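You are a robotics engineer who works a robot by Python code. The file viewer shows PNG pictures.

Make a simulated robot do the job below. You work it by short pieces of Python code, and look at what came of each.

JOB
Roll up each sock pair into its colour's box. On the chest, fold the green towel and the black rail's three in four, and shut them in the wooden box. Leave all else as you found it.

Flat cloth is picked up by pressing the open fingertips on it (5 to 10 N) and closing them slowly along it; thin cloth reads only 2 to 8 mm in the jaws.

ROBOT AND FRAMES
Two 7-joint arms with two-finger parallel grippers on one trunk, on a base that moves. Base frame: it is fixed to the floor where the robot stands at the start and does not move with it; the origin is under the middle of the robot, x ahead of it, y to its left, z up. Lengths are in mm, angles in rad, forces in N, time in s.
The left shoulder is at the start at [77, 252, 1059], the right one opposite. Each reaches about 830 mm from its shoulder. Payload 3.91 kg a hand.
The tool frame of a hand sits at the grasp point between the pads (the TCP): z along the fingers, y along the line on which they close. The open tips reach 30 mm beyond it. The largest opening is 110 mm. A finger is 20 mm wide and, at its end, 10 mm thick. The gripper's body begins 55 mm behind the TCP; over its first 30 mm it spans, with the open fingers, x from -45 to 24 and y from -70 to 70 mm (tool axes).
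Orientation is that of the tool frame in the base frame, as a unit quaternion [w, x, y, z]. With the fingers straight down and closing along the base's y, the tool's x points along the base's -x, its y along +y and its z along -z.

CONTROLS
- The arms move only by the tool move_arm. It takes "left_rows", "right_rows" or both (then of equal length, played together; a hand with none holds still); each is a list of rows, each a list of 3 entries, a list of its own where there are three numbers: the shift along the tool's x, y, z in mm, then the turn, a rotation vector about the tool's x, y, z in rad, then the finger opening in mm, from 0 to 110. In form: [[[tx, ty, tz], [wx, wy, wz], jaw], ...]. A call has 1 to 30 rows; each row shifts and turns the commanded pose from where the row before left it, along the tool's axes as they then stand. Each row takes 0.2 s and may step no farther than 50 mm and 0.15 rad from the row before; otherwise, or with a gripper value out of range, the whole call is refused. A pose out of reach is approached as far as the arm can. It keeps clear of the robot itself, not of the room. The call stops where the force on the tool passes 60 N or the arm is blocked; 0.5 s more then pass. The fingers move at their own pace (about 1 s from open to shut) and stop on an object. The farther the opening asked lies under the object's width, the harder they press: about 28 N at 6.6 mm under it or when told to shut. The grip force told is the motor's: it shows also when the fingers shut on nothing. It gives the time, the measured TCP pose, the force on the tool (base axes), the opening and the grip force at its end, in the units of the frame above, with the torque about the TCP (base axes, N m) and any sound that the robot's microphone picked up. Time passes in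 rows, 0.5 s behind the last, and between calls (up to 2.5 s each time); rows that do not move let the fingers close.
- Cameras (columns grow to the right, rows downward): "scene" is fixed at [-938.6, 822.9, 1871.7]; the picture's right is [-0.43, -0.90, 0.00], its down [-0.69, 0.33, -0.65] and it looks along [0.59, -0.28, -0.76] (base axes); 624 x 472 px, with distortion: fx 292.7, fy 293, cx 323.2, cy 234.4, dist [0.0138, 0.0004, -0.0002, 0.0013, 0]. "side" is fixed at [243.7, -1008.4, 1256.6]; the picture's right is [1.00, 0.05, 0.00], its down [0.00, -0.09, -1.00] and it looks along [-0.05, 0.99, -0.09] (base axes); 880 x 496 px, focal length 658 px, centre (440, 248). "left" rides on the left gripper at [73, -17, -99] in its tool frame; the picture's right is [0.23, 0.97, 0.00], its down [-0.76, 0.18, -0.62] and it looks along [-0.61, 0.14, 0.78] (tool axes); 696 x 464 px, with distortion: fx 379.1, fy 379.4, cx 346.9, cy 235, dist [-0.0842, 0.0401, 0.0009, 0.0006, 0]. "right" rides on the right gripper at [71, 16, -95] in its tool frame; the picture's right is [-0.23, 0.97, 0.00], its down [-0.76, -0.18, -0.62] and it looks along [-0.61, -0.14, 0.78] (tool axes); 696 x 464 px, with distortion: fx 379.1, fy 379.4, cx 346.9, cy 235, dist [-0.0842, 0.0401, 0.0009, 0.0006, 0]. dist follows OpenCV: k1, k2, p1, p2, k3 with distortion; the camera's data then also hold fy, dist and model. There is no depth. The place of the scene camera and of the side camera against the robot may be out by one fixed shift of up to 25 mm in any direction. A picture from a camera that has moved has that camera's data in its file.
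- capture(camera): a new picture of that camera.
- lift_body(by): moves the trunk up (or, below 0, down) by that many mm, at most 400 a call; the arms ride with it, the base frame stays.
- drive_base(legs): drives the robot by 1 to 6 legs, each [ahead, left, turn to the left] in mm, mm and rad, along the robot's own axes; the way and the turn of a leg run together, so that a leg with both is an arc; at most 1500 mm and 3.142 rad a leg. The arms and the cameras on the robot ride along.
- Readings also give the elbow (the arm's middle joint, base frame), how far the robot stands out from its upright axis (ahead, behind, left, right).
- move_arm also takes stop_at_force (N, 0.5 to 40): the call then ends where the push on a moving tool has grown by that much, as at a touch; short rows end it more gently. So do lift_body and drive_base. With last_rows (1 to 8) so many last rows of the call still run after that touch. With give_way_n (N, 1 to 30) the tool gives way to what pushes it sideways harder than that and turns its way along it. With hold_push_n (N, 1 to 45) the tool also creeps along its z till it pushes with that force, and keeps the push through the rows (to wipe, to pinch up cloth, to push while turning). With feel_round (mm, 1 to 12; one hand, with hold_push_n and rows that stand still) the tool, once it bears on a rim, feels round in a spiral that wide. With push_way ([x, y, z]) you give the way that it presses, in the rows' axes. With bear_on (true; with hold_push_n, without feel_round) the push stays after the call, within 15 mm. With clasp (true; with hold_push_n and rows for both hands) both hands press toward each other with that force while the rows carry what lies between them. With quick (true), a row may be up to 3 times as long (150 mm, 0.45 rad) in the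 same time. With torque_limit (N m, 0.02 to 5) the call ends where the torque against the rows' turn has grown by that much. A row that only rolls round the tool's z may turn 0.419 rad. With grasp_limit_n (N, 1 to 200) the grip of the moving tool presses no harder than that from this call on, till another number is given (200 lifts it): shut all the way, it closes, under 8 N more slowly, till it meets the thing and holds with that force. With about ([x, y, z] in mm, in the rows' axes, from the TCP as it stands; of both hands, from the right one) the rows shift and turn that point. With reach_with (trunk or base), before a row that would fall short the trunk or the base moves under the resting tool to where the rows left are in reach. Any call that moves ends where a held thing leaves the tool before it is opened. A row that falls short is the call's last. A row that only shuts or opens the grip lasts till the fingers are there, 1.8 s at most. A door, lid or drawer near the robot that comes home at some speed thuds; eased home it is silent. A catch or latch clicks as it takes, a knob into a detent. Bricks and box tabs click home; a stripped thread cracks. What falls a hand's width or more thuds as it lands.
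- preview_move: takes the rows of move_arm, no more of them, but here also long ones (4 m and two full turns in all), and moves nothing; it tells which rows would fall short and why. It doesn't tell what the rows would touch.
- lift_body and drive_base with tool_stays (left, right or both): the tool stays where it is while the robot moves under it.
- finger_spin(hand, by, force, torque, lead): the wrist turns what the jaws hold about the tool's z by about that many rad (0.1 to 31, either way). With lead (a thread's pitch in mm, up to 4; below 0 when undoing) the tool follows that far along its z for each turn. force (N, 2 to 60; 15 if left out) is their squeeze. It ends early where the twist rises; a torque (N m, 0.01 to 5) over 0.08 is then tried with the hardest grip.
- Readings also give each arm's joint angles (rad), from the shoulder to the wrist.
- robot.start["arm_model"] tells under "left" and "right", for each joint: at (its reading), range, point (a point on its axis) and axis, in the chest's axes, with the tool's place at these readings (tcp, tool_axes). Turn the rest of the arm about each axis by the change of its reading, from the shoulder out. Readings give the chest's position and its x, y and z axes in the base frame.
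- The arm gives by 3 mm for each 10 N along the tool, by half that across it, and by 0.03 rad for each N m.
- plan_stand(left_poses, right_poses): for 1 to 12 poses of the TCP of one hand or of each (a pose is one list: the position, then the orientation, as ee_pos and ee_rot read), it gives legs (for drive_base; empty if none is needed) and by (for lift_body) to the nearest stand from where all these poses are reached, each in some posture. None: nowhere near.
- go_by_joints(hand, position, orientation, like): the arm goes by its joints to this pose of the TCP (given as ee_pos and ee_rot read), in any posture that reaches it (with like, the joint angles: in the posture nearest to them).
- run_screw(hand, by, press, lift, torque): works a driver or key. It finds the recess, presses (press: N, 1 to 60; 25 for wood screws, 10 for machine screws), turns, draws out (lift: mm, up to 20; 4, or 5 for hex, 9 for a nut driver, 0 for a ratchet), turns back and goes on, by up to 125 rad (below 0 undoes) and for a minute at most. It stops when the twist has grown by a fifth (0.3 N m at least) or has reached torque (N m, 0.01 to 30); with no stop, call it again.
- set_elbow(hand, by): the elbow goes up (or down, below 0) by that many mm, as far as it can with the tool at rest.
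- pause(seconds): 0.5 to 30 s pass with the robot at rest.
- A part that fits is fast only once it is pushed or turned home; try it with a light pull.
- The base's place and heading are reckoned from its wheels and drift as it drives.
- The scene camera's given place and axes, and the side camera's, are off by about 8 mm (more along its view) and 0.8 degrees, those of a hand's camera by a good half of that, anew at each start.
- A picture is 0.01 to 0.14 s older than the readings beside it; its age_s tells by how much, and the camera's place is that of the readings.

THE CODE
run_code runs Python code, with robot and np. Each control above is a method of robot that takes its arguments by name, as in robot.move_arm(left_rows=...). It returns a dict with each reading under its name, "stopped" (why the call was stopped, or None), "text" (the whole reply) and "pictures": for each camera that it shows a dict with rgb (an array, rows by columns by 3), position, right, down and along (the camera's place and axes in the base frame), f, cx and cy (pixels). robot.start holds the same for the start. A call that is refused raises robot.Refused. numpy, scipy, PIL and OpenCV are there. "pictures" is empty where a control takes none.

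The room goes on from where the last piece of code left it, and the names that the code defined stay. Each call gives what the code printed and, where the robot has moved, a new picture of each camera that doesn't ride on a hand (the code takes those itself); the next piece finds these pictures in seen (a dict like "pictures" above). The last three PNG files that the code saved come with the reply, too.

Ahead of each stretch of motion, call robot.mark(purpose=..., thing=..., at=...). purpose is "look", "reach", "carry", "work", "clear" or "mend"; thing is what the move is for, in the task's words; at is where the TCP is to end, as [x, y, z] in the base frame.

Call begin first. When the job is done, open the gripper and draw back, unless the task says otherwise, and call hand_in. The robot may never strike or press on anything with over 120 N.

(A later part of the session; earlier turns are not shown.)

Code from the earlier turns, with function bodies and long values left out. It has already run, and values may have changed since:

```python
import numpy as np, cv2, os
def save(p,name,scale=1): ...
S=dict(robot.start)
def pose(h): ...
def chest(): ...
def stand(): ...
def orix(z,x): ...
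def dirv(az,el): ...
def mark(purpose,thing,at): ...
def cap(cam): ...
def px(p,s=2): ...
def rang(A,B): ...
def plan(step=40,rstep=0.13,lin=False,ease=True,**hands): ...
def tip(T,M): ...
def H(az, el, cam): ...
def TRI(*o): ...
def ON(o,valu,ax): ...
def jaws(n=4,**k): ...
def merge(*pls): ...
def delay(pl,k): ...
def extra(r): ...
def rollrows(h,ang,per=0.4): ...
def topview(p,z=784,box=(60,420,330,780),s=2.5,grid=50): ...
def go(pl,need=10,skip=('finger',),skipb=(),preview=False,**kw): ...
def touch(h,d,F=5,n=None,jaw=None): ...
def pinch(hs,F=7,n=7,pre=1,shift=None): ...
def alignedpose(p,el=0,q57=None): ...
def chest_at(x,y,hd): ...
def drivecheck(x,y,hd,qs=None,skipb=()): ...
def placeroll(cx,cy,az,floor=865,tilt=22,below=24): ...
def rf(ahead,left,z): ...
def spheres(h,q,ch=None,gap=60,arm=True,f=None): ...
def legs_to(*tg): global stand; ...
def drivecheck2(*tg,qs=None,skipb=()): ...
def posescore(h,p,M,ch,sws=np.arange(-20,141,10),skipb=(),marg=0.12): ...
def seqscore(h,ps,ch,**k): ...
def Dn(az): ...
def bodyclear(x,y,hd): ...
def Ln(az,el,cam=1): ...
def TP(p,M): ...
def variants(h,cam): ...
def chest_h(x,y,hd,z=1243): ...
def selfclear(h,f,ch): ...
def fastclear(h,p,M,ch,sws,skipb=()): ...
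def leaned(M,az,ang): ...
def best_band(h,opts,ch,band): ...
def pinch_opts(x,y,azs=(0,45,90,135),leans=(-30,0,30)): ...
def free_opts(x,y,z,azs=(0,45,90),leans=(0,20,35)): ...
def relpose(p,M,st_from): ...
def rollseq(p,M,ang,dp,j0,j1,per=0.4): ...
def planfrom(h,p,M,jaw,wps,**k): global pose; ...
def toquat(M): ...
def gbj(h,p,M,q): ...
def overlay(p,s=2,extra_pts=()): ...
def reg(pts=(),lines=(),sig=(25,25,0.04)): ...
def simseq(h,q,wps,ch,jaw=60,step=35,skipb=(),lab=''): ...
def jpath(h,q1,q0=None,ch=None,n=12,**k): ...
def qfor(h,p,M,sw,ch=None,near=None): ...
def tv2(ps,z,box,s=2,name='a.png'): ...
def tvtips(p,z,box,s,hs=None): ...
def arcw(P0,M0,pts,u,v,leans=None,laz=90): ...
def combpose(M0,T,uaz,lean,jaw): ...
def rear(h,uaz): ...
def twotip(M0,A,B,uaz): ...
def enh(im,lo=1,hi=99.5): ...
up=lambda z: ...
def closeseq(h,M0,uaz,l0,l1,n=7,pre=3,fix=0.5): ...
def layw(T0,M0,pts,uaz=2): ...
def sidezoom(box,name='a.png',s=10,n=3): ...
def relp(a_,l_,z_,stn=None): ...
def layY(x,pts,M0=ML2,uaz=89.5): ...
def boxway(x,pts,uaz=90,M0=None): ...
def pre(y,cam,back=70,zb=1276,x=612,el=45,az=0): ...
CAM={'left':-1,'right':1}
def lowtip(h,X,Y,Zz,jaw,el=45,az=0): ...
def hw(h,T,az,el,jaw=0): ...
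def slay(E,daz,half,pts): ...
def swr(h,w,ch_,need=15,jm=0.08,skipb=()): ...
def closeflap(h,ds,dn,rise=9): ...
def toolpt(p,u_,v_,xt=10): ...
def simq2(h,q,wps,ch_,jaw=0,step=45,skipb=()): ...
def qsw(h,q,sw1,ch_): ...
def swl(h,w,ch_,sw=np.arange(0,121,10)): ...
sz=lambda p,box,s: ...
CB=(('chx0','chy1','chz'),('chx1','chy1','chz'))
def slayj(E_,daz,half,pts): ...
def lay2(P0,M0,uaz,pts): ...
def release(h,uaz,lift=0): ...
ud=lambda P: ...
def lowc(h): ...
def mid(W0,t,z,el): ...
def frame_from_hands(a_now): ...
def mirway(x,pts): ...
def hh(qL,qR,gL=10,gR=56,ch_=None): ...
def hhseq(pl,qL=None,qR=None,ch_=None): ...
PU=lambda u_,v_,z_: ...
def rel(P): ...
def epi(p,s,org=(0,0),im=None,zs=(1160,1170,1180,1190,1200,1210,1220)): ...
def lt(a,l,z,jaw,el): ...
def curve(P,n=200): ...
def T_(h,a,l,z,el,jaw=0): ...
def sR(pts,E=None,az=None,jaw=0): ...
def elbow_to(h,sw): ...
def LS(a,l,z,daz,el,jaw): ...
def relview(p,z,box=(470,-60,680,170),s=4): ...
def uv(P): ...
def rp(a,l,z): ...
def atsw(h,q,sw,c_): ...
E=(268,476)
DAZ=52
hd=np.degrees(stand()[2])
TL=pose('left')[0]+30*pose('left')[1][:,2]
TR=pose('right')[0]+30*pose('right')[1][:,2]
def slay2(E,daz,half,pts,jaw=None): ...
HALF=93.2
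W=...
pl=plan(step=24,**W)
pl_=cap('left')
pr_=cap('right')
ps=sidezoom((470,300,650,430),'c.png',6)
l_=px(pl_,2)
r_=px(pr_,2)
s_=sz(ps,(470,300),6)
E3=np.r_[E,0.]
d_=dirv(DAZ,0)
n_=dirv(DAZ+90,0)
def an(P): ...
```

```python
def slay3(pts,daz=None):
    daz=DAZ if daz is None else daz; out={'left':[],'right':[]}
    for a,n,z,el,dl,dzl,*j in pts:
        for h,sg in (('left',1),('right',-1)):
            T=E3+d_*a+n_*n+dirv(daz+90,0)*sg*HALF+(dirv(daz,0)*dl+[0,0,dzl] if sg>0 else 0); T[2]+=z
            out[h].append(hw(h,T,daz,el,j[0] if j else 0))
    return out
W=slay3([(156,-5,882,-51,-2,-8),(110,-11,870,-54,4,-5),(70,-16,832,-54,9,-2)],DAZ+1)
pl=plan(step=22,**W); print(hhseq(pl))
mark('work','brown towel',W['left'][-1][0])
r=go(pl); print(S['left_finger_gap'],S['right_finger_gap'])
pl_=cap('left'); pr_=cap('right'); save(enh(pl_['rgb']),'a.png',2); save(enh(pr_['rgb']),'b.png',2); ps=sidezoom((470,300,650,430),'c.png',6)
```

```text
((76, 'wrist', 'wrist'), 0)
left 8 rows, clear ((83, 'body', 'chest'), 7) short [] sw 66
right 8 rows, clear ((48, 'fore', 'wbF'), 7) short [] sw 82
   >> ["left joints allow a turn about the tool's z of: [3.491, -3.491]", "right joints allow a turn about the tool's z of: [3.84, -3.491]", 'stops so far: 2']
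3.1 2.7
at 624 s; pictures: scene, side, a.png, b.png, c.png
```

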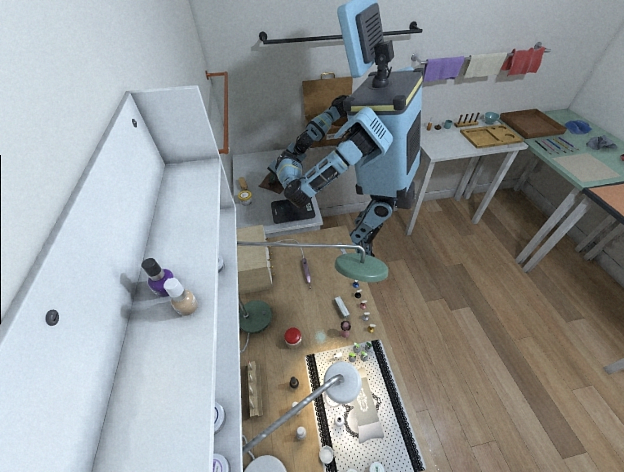

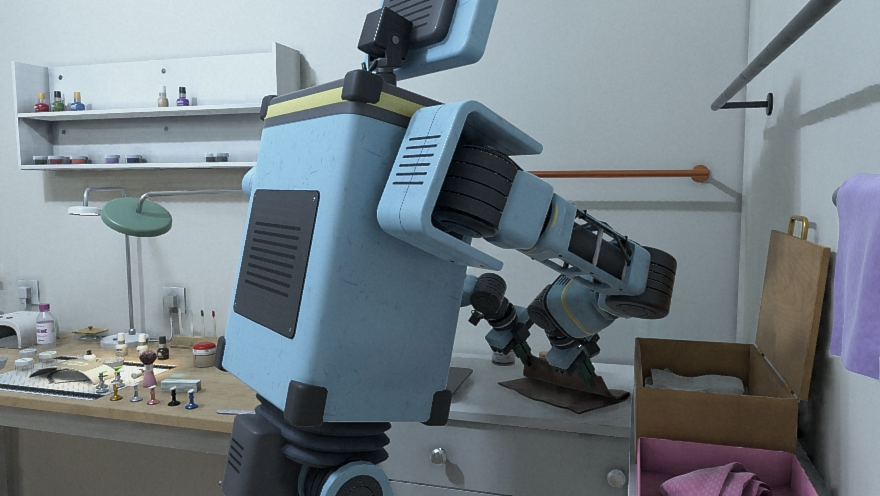

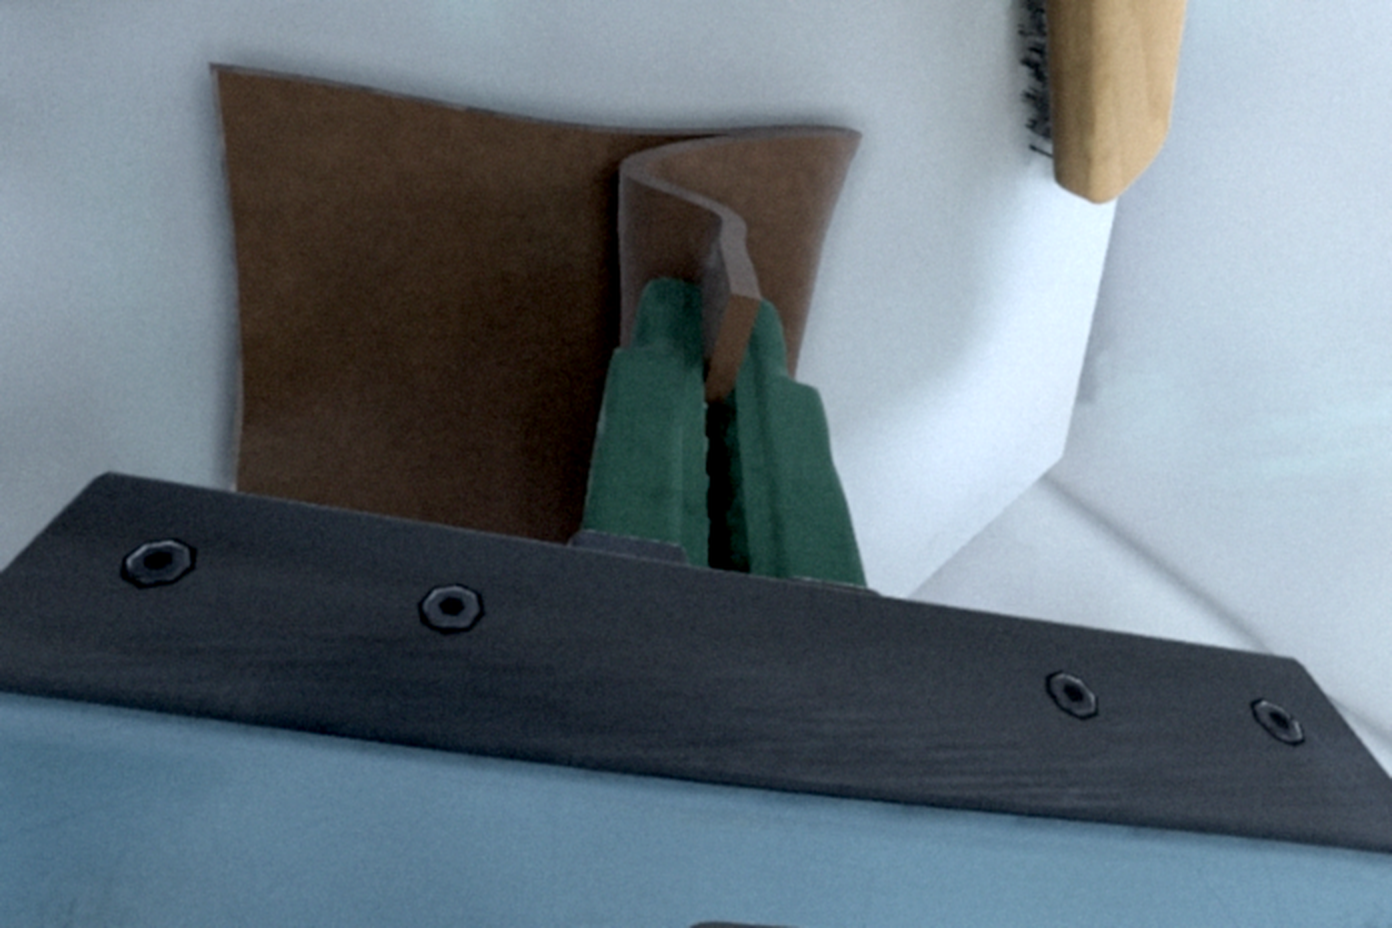

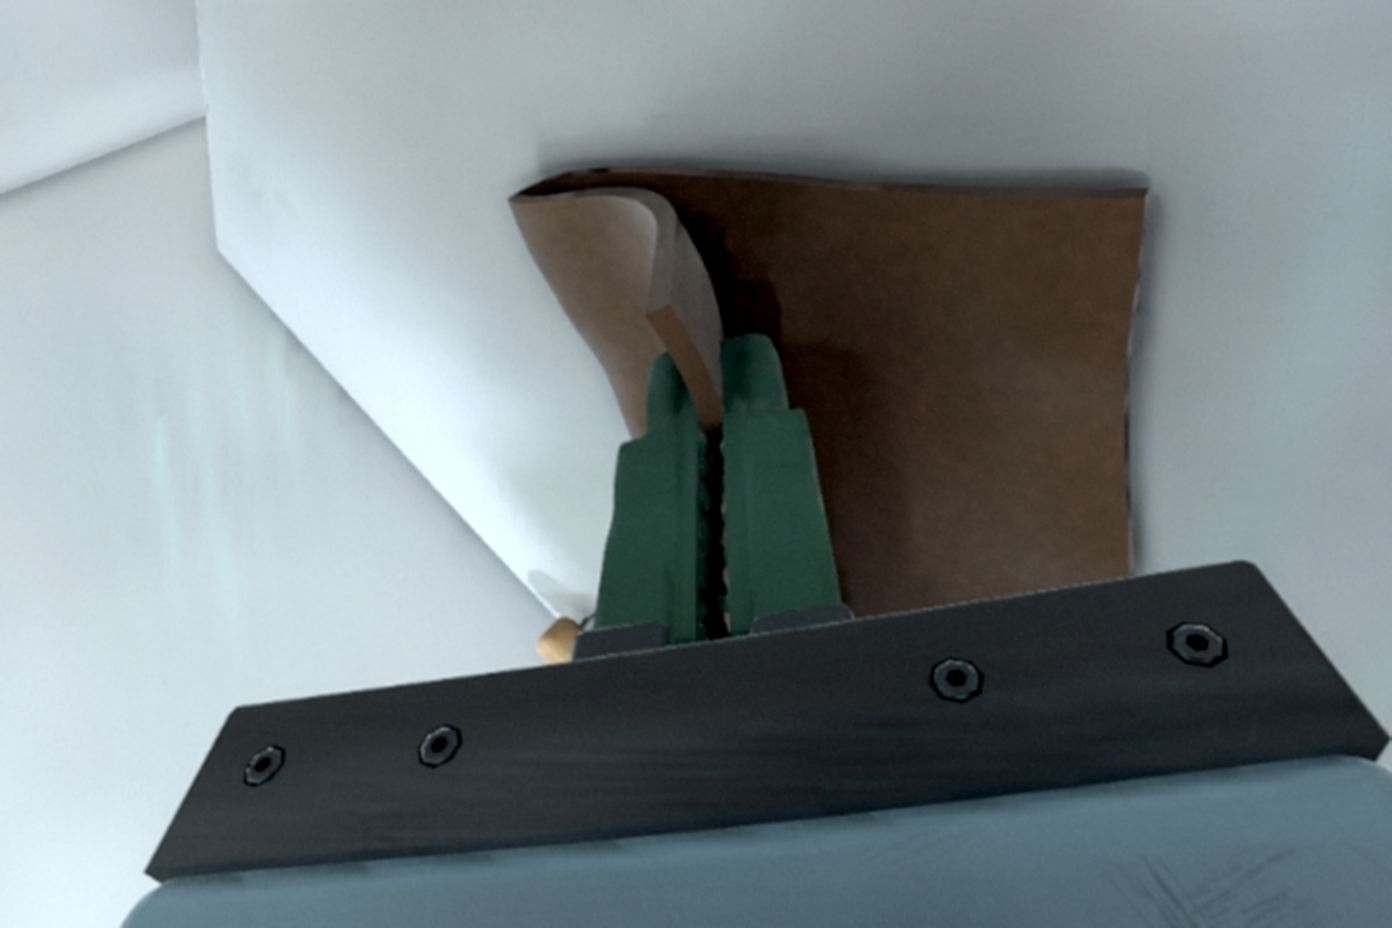

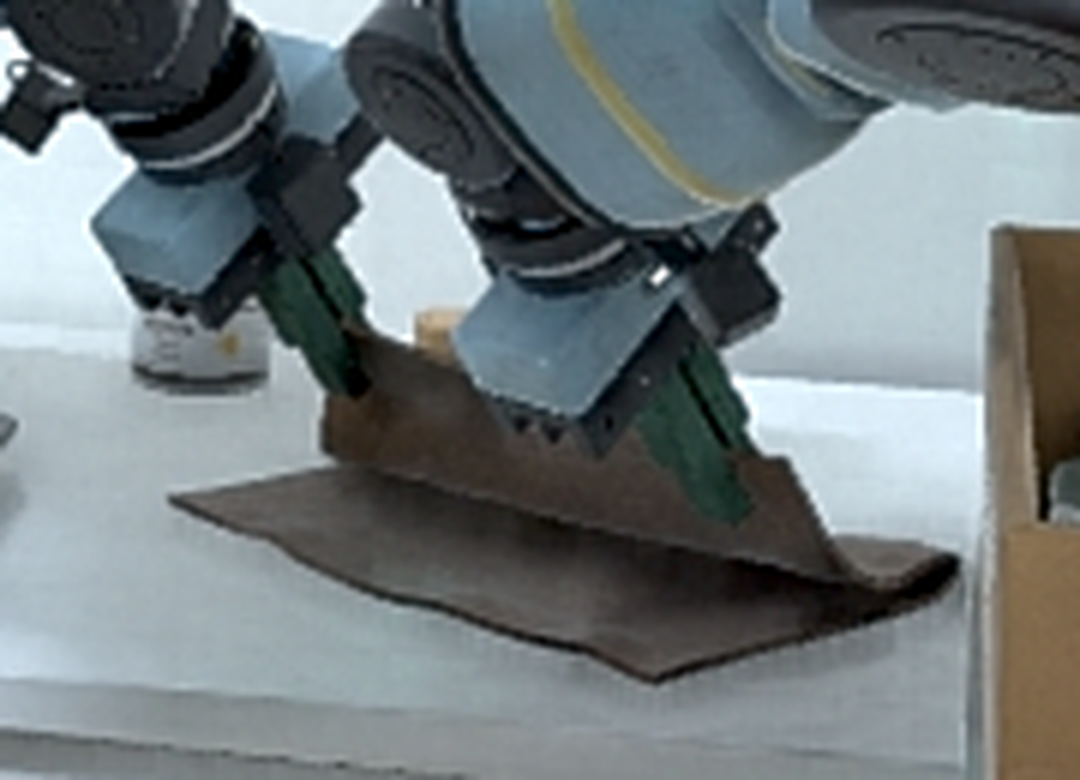

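```python
l_=px(pl_,2); r_=px(pr_,2); s_=sz(ps,(470,300),6)
print('L corner/edge',[an(ON(l_(*u),787,2)) for u in [(216,68),(400,94),(600,130)]],'hem',[an(ON(l_(*u),787,2)) for u in [(228,180),(240,330),(238,485)]])
print('R corner/edge',[an(ON(r_(*u),787,2)) for u in [(1145,192),(900,188),(700,174)]],'hem',[an(ON(r_(*u),787,2)) for u in [(1135,300),(1126,430),(1130,570)]])
for nm,o in dict(Lc=(l_(216,68),s_(168,499)),Rc=(r_(1145,192),s_(655,683)),Rtop=(r_(658,312),s_(790,462)),Rfold=(r_(510,200),s_(958,560))).items():
    P,e=TRI(*o); print(nm,an(P),round(P[2]),np.round(e,1))
print('fold L',an(ON(l_(860,134),794,2)),'fold R',an(ON(r_(510,200),794,2)))
for h in CAM: p,M=pose(h); print(h,an(p+30*M[:,2]),round((p+30*M[:,2])[2],1))
for xt in (22,26,30): print(xt,np.round(toolpt(pl_,745/2,296/2,xt)),np.round(toolpt(pr_,658/2,312/2,xt)))
print('side edge at the tips',[np.round(toolpt(pl_,728/2,218/2,xt)) for xt in (20,25,30)],[np.round(toolpt(pr_,665/2,225/2,xt)) for xt in (25,30,35)])
```

```text
L corner/edge [[7.0, 106.5], [34.8, 104.4], [76.3, 99.9]] hem [[6.9, 89.5], [6.0, 61.6], [1.8, 25.2]]
R corner/edge [[5.8, -134.6], [51.2, -133.4], [103.2, -135.3]] hem [[5.1, -113.9], [3.2, -83.4], [-2.6, -42.2]]
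Lc [5.9, 107.7] 790 [0.8 0.8]
Rc [7.0, -136.8] 788 [2.3 2.3]
Rtop [63.0, -143.3] 854 [3.8 3.8]
Rfold [175.3, -129.7] 794 [1.9 1.9]
fold L [148.8, 105.3] fold R [172.0, -129.6]
left [77.7, 78.0] 831.9
right [71.5, -109.4] 831.3
22 [22. -1. -1.] [22. -7. 24.]
26 [ 26.  -2. -10.] [26. -6. 15.]
30 [ 30.  -4. -19.] [30. -4.  7.]
side edge at the tips [array([20., -1., 35.]), array([25., -3., 21.]), array([30., -5.,  6.])] [array([25., -7., 59.]), array([30., -5., 45.]), array([35., -3., 31.])]
at 624 s; pictures: none, as the robot has not moved
```

```python
W=slay3([(50,-13,814,-53,10,0),(33,-11.5,799,-52,10,0)]); pl=plan(step=12,**W); r=go(pl); print(S['left_wrist_force'],S['right_wrist_force'])
a0=33-41
Wr=slay3([(a0+a,-11.5,z,el,10,0,j) for a,z,el,j in [(41,803,-52,12),(38,807,-52,22),(28,811,-52,28),(13,818,-52,30),(-5,830,-52,34),(-17,850,-54,42),(-21,872,-56,50)]])
mark('clear','brown towel',Wr['left'][-1][0])
r=go(Wr)
pl_=cap('left'); pr_=cap('right'); save(enh(pl_['rgb']),'a.png',2); save(enh(pr_['rgb']),'b.png',2); ps=sidezoom((470,300,650,430),'c.png',6)
```

```text
left 6 rows, clear ((47, 'body', 'scale'), 5) short [] sw 67
right 6 rows, clear ((39, 'upper', 'wbF'), 5) short [] sw 82
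   >> ["left joints allow a turn about the tool's z of: [3.665, -3.316]", "right joints allow a turn about the tool's z of: [3.665, -3.665]", 'stops so far: 2']
[0.7, -0.5, 0.1] [-0.7, 0.9, 0.4]
left 7 rows, clear ((50, 'body', 'scale'), 0) short [] sw 67
right 7 rows, clear ((39, 'upper', 'wbF'), 0) short [] sw 78
   >> ["left joints allow a turn about the tool's z of: [3.491, -3.665]", "right joints allow a turn about the tool's z of: [3.665, -3.665]", 'stops so far: 2']
at 627 s; pictures: scene, side, a.png, b.png, c.png
```

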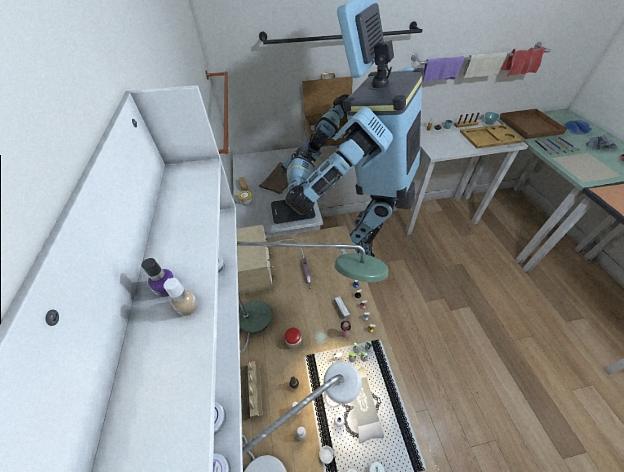

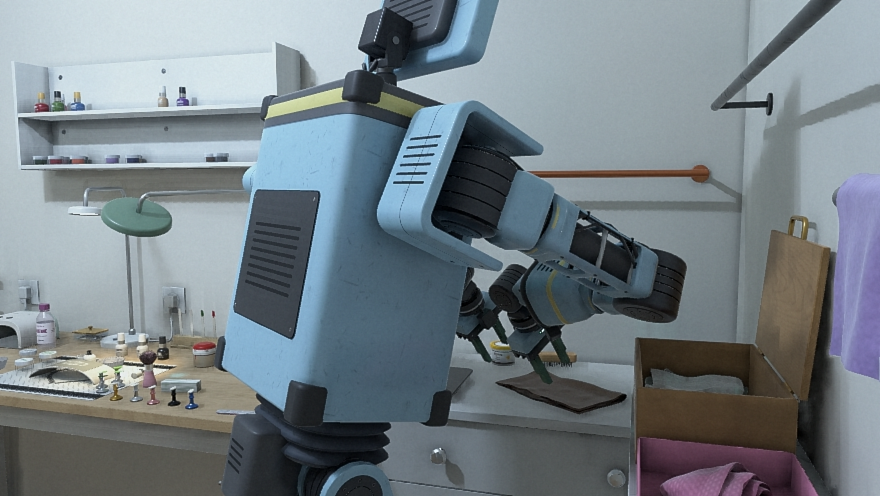

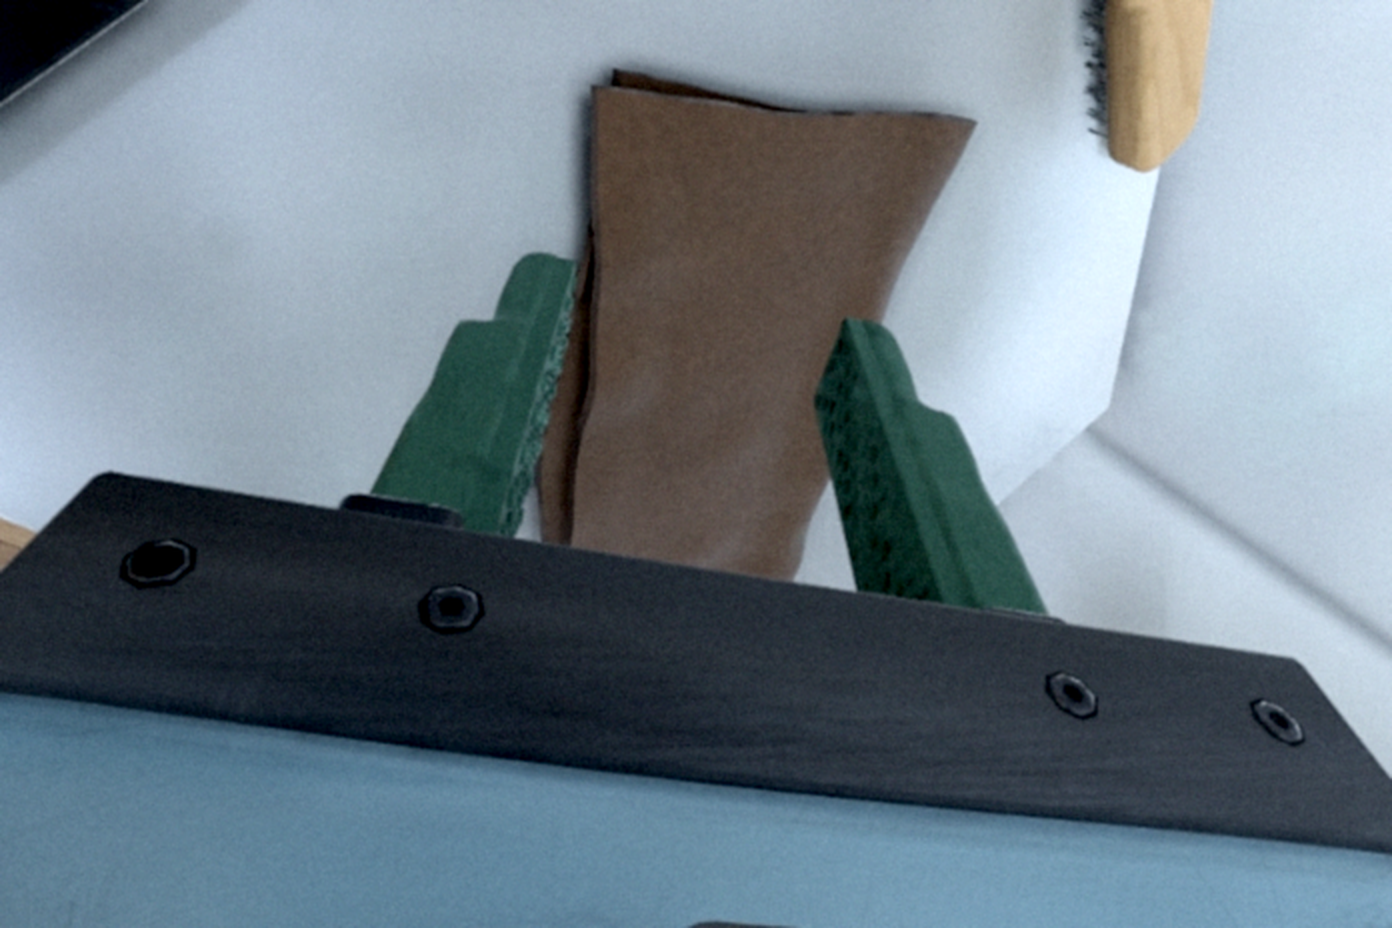

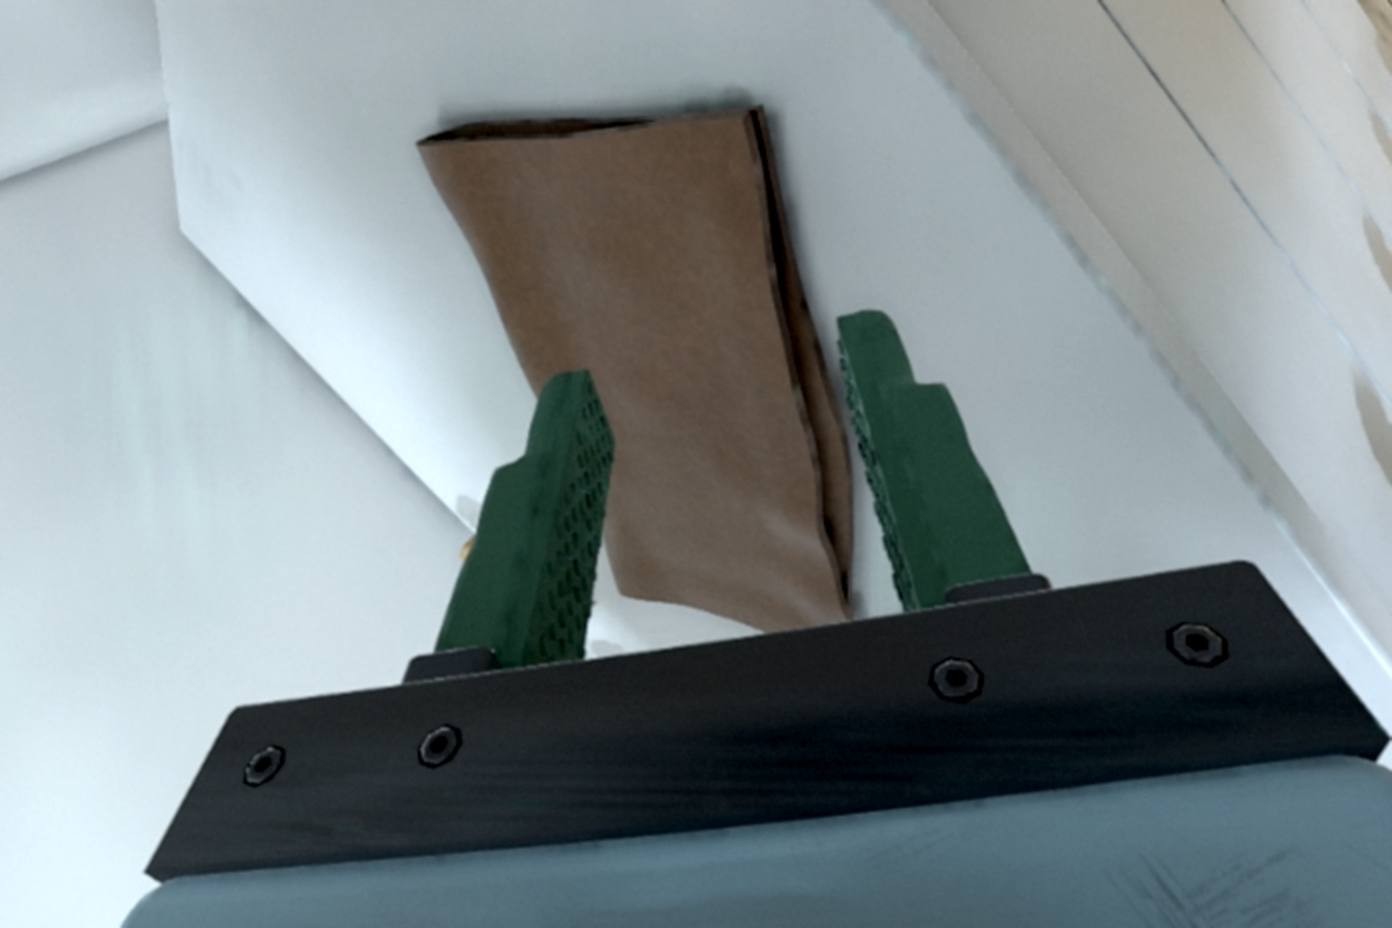

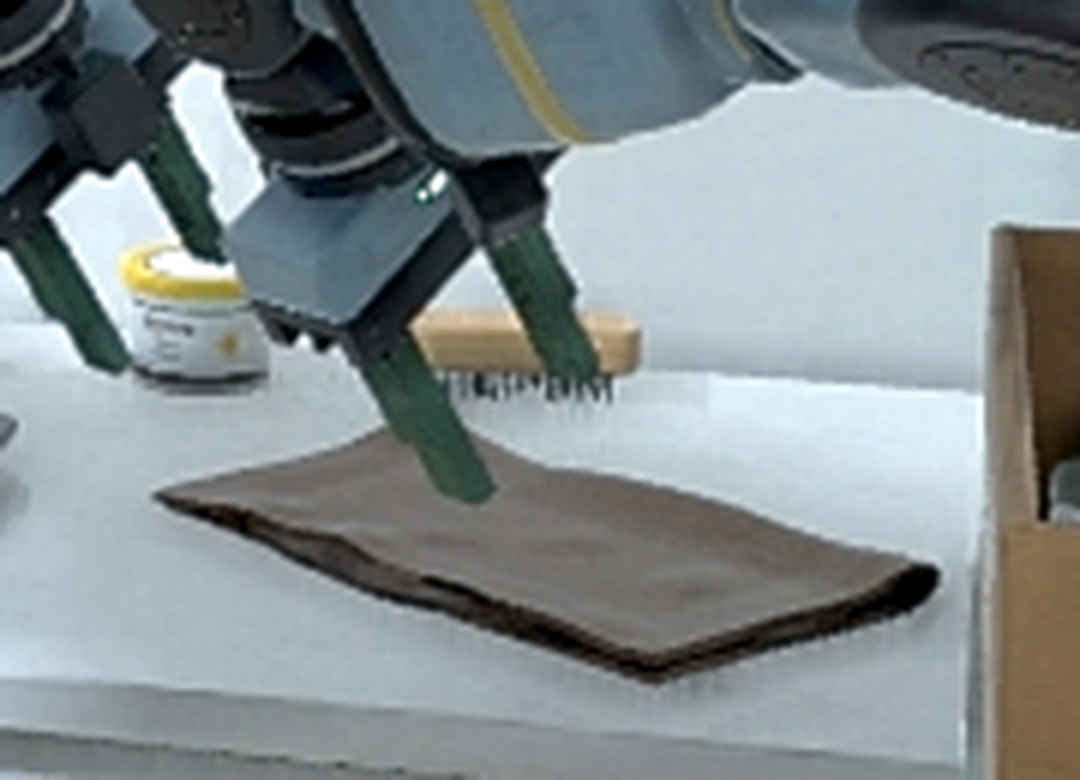

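```python
l_=px(pl_,2); r_=px(pr_,2)
cL=ON(l_(596,88),791,2); cLb=ON(l_(613,70),788,2); fL=ON(l_(975,122),797,2); cR=ON(r_(748,112),790,2); cRb=ON(r_(762,106),787,2); fR=ON(r_(417,143),796,2)
print([an(x) for x in (cL,cLb,fL,cR,cRb,fR)])
print('L side',[an(ON(l_(*u),790,2)) for u in [(700,97),(790,111),(900,113)]],'R side',[an(ON(r_(*u),790,2)) for u in [(650,122),(560,130),(470,128)]])
print('fold',[an(ON(l_(*u),795,2)) for u in [(920,230),(885,315),(810,510)]],[an(ON(r_(*u),795,2)) for u in [(470,240),(525,370),(618,590)]])
Cn=(cL+cLb+2*fL+cR+cRb+2*fR)/8; Cn[2]=0; print(Cn,an(Cn),rel(Cn+[0,0,0]))
x_,y_,t_=stand(); print(rel(Cn))
AZ=DAZ+90; UAZ=AZ-180; M0=Dn(AZ+90); uu=dirv(UAZ,0); vv_=dirv(UAZ+90,0)
Pc=Cn-vv_*10
qL=np.array(S['left_joint angles']); qR=np.array(S['right_joint angles']); ch0=chest()
q1=simseq('left',qL,[(Pc+[0,0,868],M0,70)],ch0); q2=simseq('left',q1,[(Pc+[0,0,819],M0,70)],ch0)
P0=Pc-uu*90-vv_*30
q3=simseq('left',q2,lay2(P0,M0,UAZ,[(92,850,0),(120,915,8),(165,905,16),(142,879,22),(100,856,30),(55,828,35),(15,805,36),(-10,798,36)]),ch0,jaw=0)
wR=(relp(450,-40,1065),H(hd,-65,1),56); q4=simseq('right',qR,[(relp(440,5,965),H(hd,-59,1),56),wR],ch0); print(hh(q2,q4,70,56),hh(q3,q4,10,56))
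```

```text
[[-2.7, 103.4], [3.1, 107.3], [148.6, 105.3], [7.0, -134.2], [4.1, -134.6], [154.9, -134.9]]
L side [[30.6, 103.0], [65.2, 101.3], [115.3, 103.9]] R side [[42.5, -133.4], [81.8, -133.2], [127.7, -136.7]]
fold [[145.2, 63.1], [145.2, 25.6], [150.2, -86.5]] [[149.4, -94.1], [150.6, -29.7], [155.2, 125.5]]
[327.1 527.9   0. ] [77.3, -14.7] [533.2  99.4   0. ]
[545.3 102.9   0. ]
     left 14 clear ((110, 'body', 'scale'), 0) self 45 short [] jm 0.22 minq4 1.17 sw [66, 46, 32] [1.0, 0.1, -0.7, 1.2, 0.5, -1.8, 0.6]
     left 2 clear ((93, 'body', 'chest'), 1) self 41 short [] jm 0.3 minq4 1.05 sw [32, 32, 32] [1.0, 0.1, -0.7, 1.1, 0.5, -1.6, 0.6]
     left 13 clear ((36, 'body', 'scale'), 12) self 37 short [] jm 0.06 minq4 1.17 sw [32, 22, 26] [0.7, 0.3, -0.2, 1.2, 1.0, -1.6, 0.2]
     right 7 clear ((69, 'upper', 'wbF'), 0) self 67 short [] jm 0.28 minq4 1.86 sw [79, 79, 78] [1.6, 0.4, -1.4, 2.0, 1.0, -1.7, -0.1]
(94, 'wrist', 'finger') (266, 'body', 'finger')
at 627 s; pictures: none, as the robot has not moved
```

```python
Pc=Cn-vv_*12+uu*3; P0=Pc-uu*90-vv_*26
LAY=[(92,850,0),(120,915,8),(165,905,16),(142,879,22),(100,856,30),(55,828,35),(15,805,36),(-10,798,36)]
pL,ML=pose('left'); out=[]
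for el in (-60,-70,-80,-90):
  for daz in (0,20,40,60):
    for roll in (0,30,60):
        Mi=orix(dirv(DAZ+daz,el),dirv(DAZ+90+daz+roll,0)); W=[((pL+Pc+[0,0,900])/2+[0,0,10],Mi,62),(Pc+[0,0,868],M0,70)]
        q_,o=simq2('left',qL,W,ch0,jaw=50); out.append((o[5],o,(el,daz,roll),W,q_,rang(ML,Mi)+rang(Mi,M0)))
out=[x for x in out if x[1][1]==0 and x[1][0][0]>30]; out.sort(key=lambda x:-x[0])
for x in out[:8]: print(x[1],x[2],round(x[5],2))
print(rang(ML,M0))
for sw in (40,50,60,70):
    q2=atsw('left',q2,sw,ch0); simseq('left',q2,lay2(P0,M0,UAZ,LAY),ch0,jaw=0,lab=str(sw))
```

```text
((110, 'body', 'scale'), 0, np.float64(0.0), 55, np.float64(1.18), 43) (-60, 60, 30) 1.99
((109, 'body', 'scale'), 0, np.float64(0.0), 54, np.float64(1.18), 42) (-70, 60, 60) 2.63
((118, 'body', 'scale'), 0, np.float64(0.25), 54, np.float64(1.18), 42) (-90, 0, 0) 2.17
((117, 'body', 'scale'), 0, np.float64(0.21), 52, np.float64(1.18), 40) (-90, 20, 0) 1.91
((119, 'body', 'scale'), 0, np.float64(0.25), 52, np.float64(1.18), 39) (-80, 0, 0) 2.0
((116, 'body', 'scale'), 0, np.float64(0.19), 52, np.float64(1.18), 39) (-90, 0, 30) 1.84
((110, 'body', 'scale'), 0, np.float64(0.0), 51, np.float64(1.18), 38) (-80, 60, 60) 2.63
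((116, 'body', 'scale'), 0, np.float64(0.17), 51, np.float64(1.18), 38) (-90, 40, 0) 1.79
1.6607502161019712
    40 left 13 clear ((38, 'body', 'scale'), 12) self 46 short [] jm 0.12 minq4 1.16 sw [40, 30, 34] [0.7, 0.4, -0.4, 1.2, 1.1, -1.5, 0.2]
    50 left 13 clear ((38, 'body', 'scale'), 12) self 58 short [] jm 0.21 minq4 1.16 sw [50, 41, 45] [0.8, 0.5, -0.6, 1.2, 1.3, -1.4, 0.2]
    60 left 13 clear ((38, 'body', 'scale'), 12) self 66 short [] jm 0.31 minq4 1.16 sw [60, 52, 56] [0.9, 0.6, -0.8, 1.2, 1.4, -1.3, 0.3]
    70 left 13 clear ((38, 'body', 'scale'), 12) self 70 short [] jm 0.42 minq4 1.16 sw [70, 62, 66] [1.0, 0.6, -1.0, 1.2, 1.6, -1.2, 0.3]
at 627 s; pictures: none, as the robot has not moved
```

```python
WL=[x for x in out if x[2]==(-90,0,0)][0][3]
plR=plan(step=32,right=[(relp(440,5,965),H(hd,-59,1),56),wR]); plL=plan(step=30,left=WL)
pl=merge(plR,delay(plL,1)); print(hhseq(pl))
mark('reach','brown towel',Pc+[0,0,819])
r=go(pl)
pl_=cap('left'); save(enh(pl_['rgb']),'a.png',2); save(tvtips(pl_,790,(170,380,490,700),3),'b.png')
```

```text
((75, 'wrist', 'body'), 3)
right 19 rows, clear ((69, 'upper', 'wbF'), 0) short [] sw 78
left 19 rows, clear ((108, 'body', 'scale'), 0) short [] sw 42
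   >> ["left joints allow a turn about the tool's z of: [3.84, -2.793]", "right joints allow a turn about the tool's z of: [3.316, -3.142]", 'stops so far: 2']
at 632 s; pictures: scene, side, a.png, b.png
```

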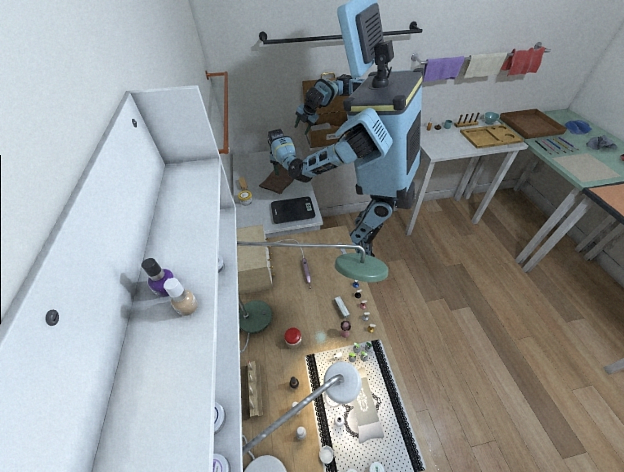

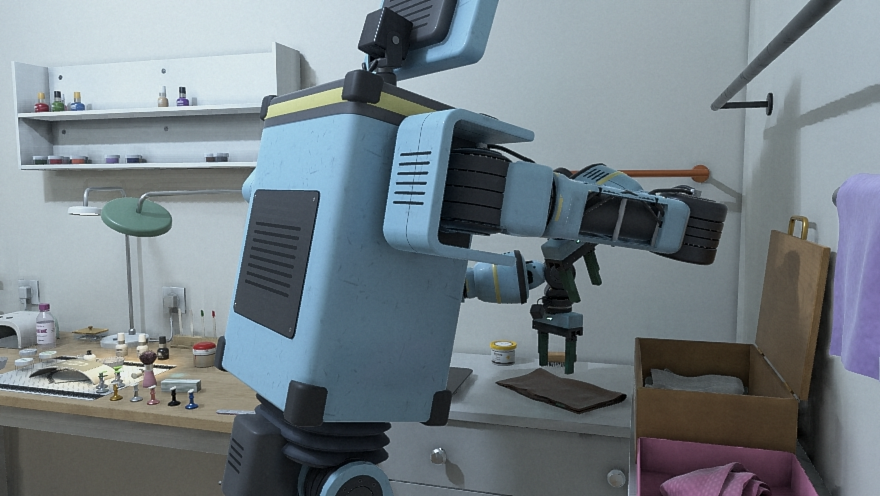

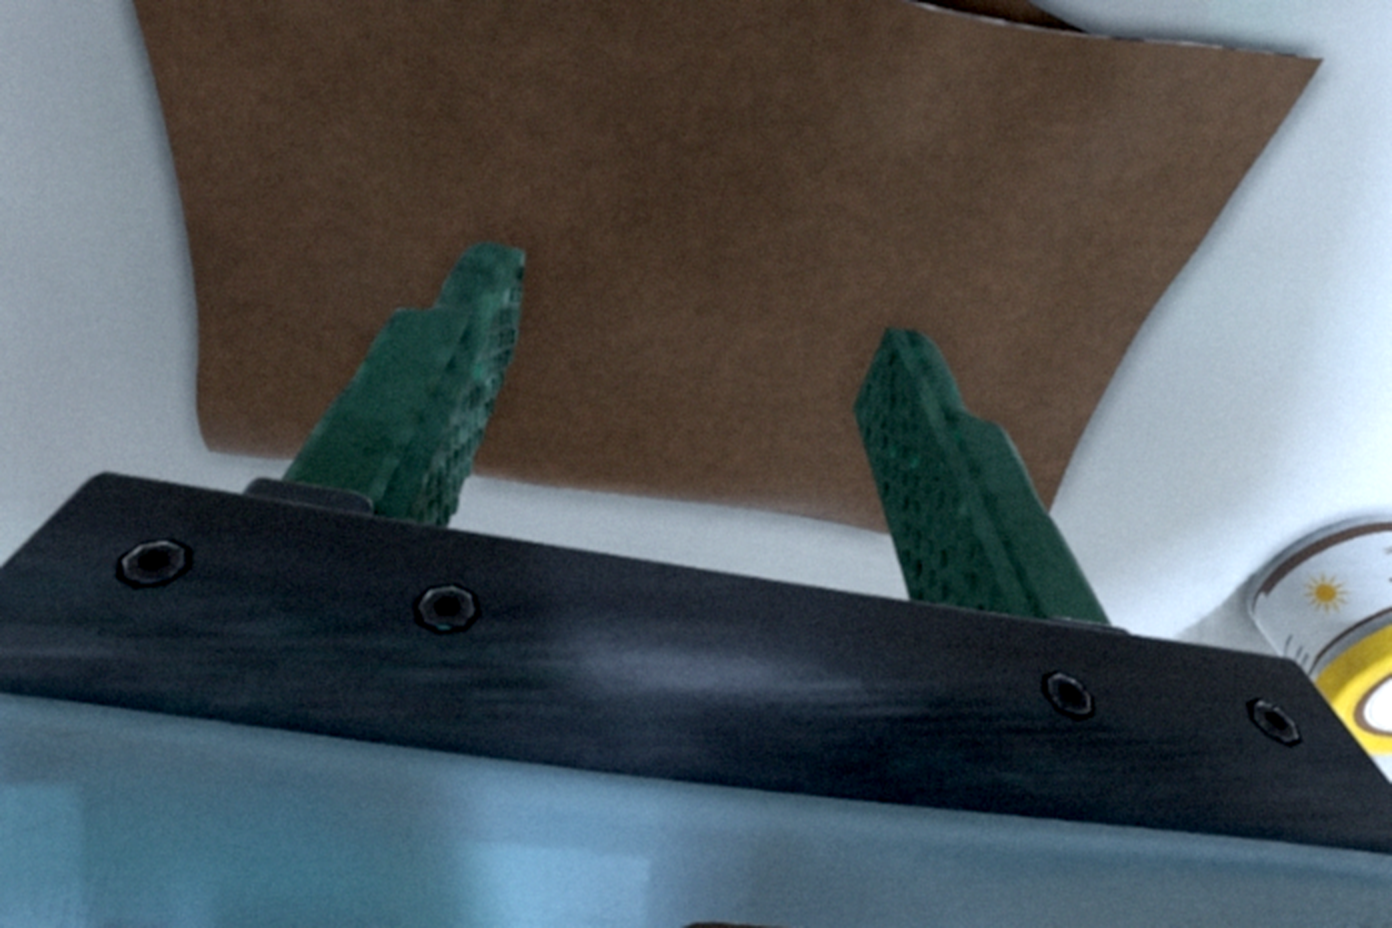

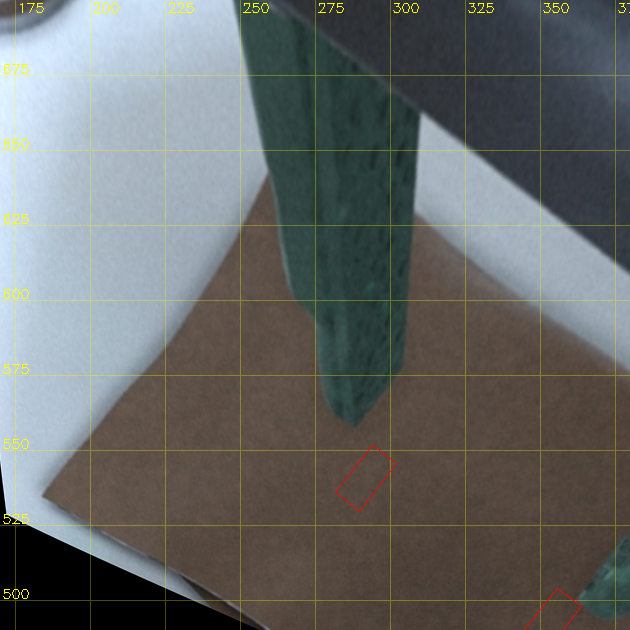

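```python
l_=px(pl_,2); p,M=pose('left'); T0=p+30*M[:,2]
def uv(P): d=np.array(P)-T0; return [round(float(d@uu),1),round(float(d@vv_),1)]
for z in (790,794):
    print(z,'right edge',[uv(ON(l_(*u),z,2)) for u in [(135,3),(170,150),(195,290),(200,420)]],'left edge',[uv(ON(l_(*u),z,2)) for u in [(1321,61),(1230,195),(1140,330),(1060,490)]])
print('fold',[uv(ON(l_(*u),797,2)) for u in [(250,455),(600,492),(850,525)]],'hem',[uv(ON(l_(*u),792,2)) for u in [(920,4),(1100,35)]],T0)
```

```text
790 right edge [[124.8, -25.0], [123.2, 4.1], [123.1, 39.3], [128.4, 81.6]] left edge [[-120.5, -71.1], [-120.0, -41.5], [-119.1, -4.3], [-126.3, 50.6]]
794 right edge [[122.4, -25.9], [120.8, 2.5], [120.7, 36.9], [125.9, 78.2]] left edge [[-117.4, -71.0], [-116.8, -42.1], [-116.0, -5.7], [-123.0, 47.9]]
fold [[111.7, 85.3], [11.7, 76.6], [-63.9, 72.8]] hem [[-31.3, -60.1], [-70.1, -64.1]] [322.9 516.8 837.8]
at 632 s; pictures: none, as the robot has not moved
```

```python
Pc=T0*[1,1,0]+uu*4-vv_*4
r=go(plan(step=16,left=[(Pc+[0,0,825],M0,70)]))
mark('work','brown towel',Pc+[0,0,819])
r=pinch(['left'],F=7,n=7,pre=3); print(S['left_finger_gap'],S['left_wrist_force'],pose('left')[0]+30*pose('left')[1][:,2])
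pl_=cap('left'); save(enh(pl_['rgb']),'a.png',2); ps=sidezoom((480,330,640,430),'c.png',7)
```

```text
left 4 rows, clear ((99, 'body', 'chest'), 3) short [] sw 42
   >> ["left joints allow a turn about the tool's z of: [3.84, -2.793]", 'stops so far: 2']
   >> ["left joints allow a turn about the tool's z of: [3.84, -2.793]", 'stops so far: 2']
9.0 [-0.5, 0.2, 6.6] [323.6 511.5 789.8]
at 636 s; pictures: scene, side, a.png, c.png
```

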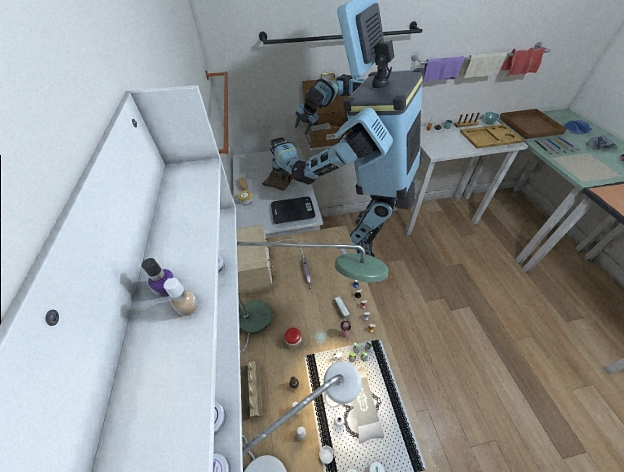

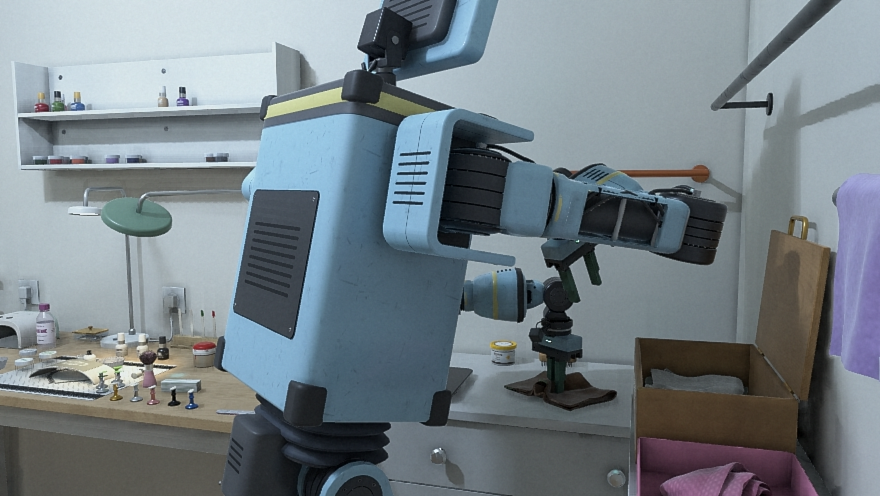

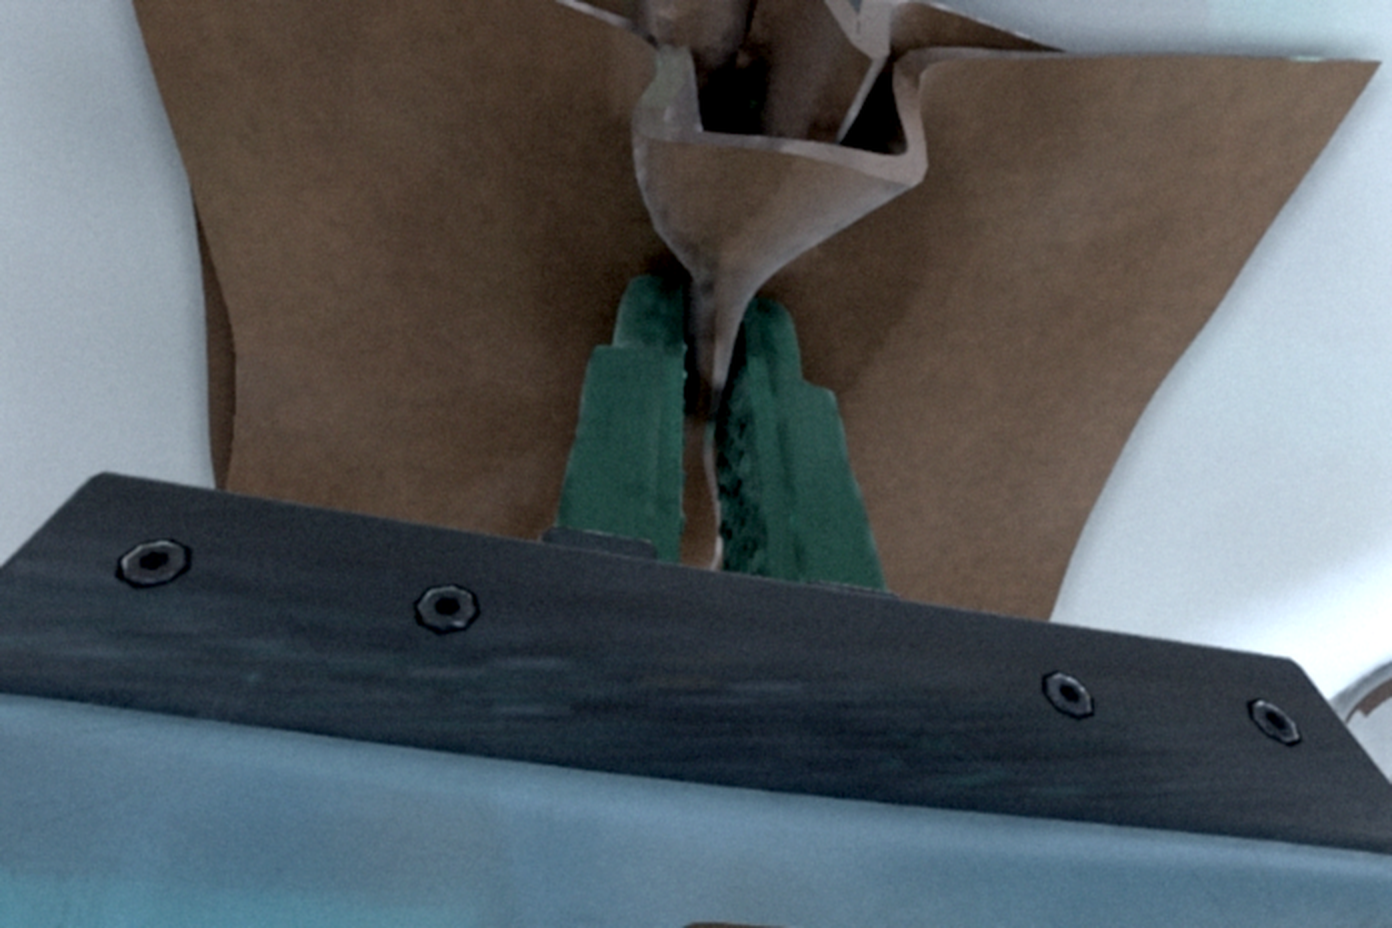

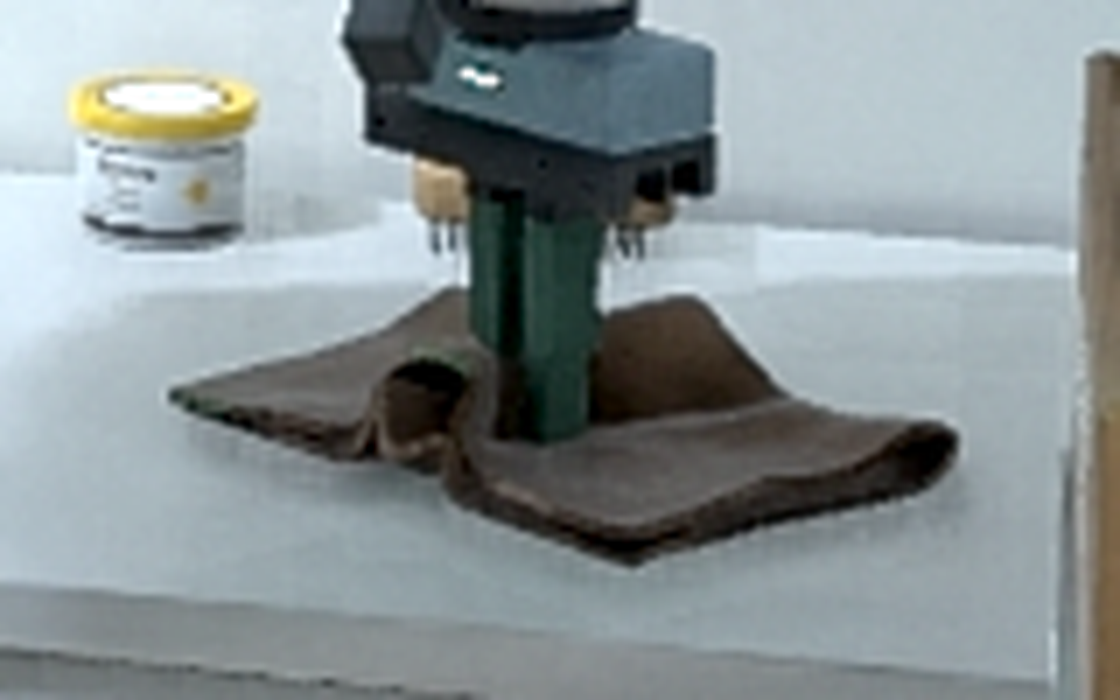

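```python
P0=Pc-uu*90-vv_*20
W=[(tip(Pc+[0,0,850]-vv_*5,M0),M0,0)]+lay2(P0,M0,UAZ,[(115,915,7),(165,915,16)])
mark('work','brown towel',W[-1][0])
r=go(plan(step=20,left=W)); print(S['left_finger_gap'])
pl_=cap('left'); pr_=cap('right'); save(enh(pl_['rgb']),'a.png',1.5); save(enh(pr_['rgb']),'b.png',2); ps=sidezoom((520,300,640,420),'c.png',8)
```

```text
left 10 rows, clear ((105, 'body', 'chest'), 0) short [] sw 33
   >> ["left joints allow a turn about the tool's z of: [4.014, -2.443]", 'stops so far: 2']
   off left [ 1.1 -0.3 -3.4] 0.008
8.2
at 640 s; pictures: scene, side, a.png, b.png, c.png
```

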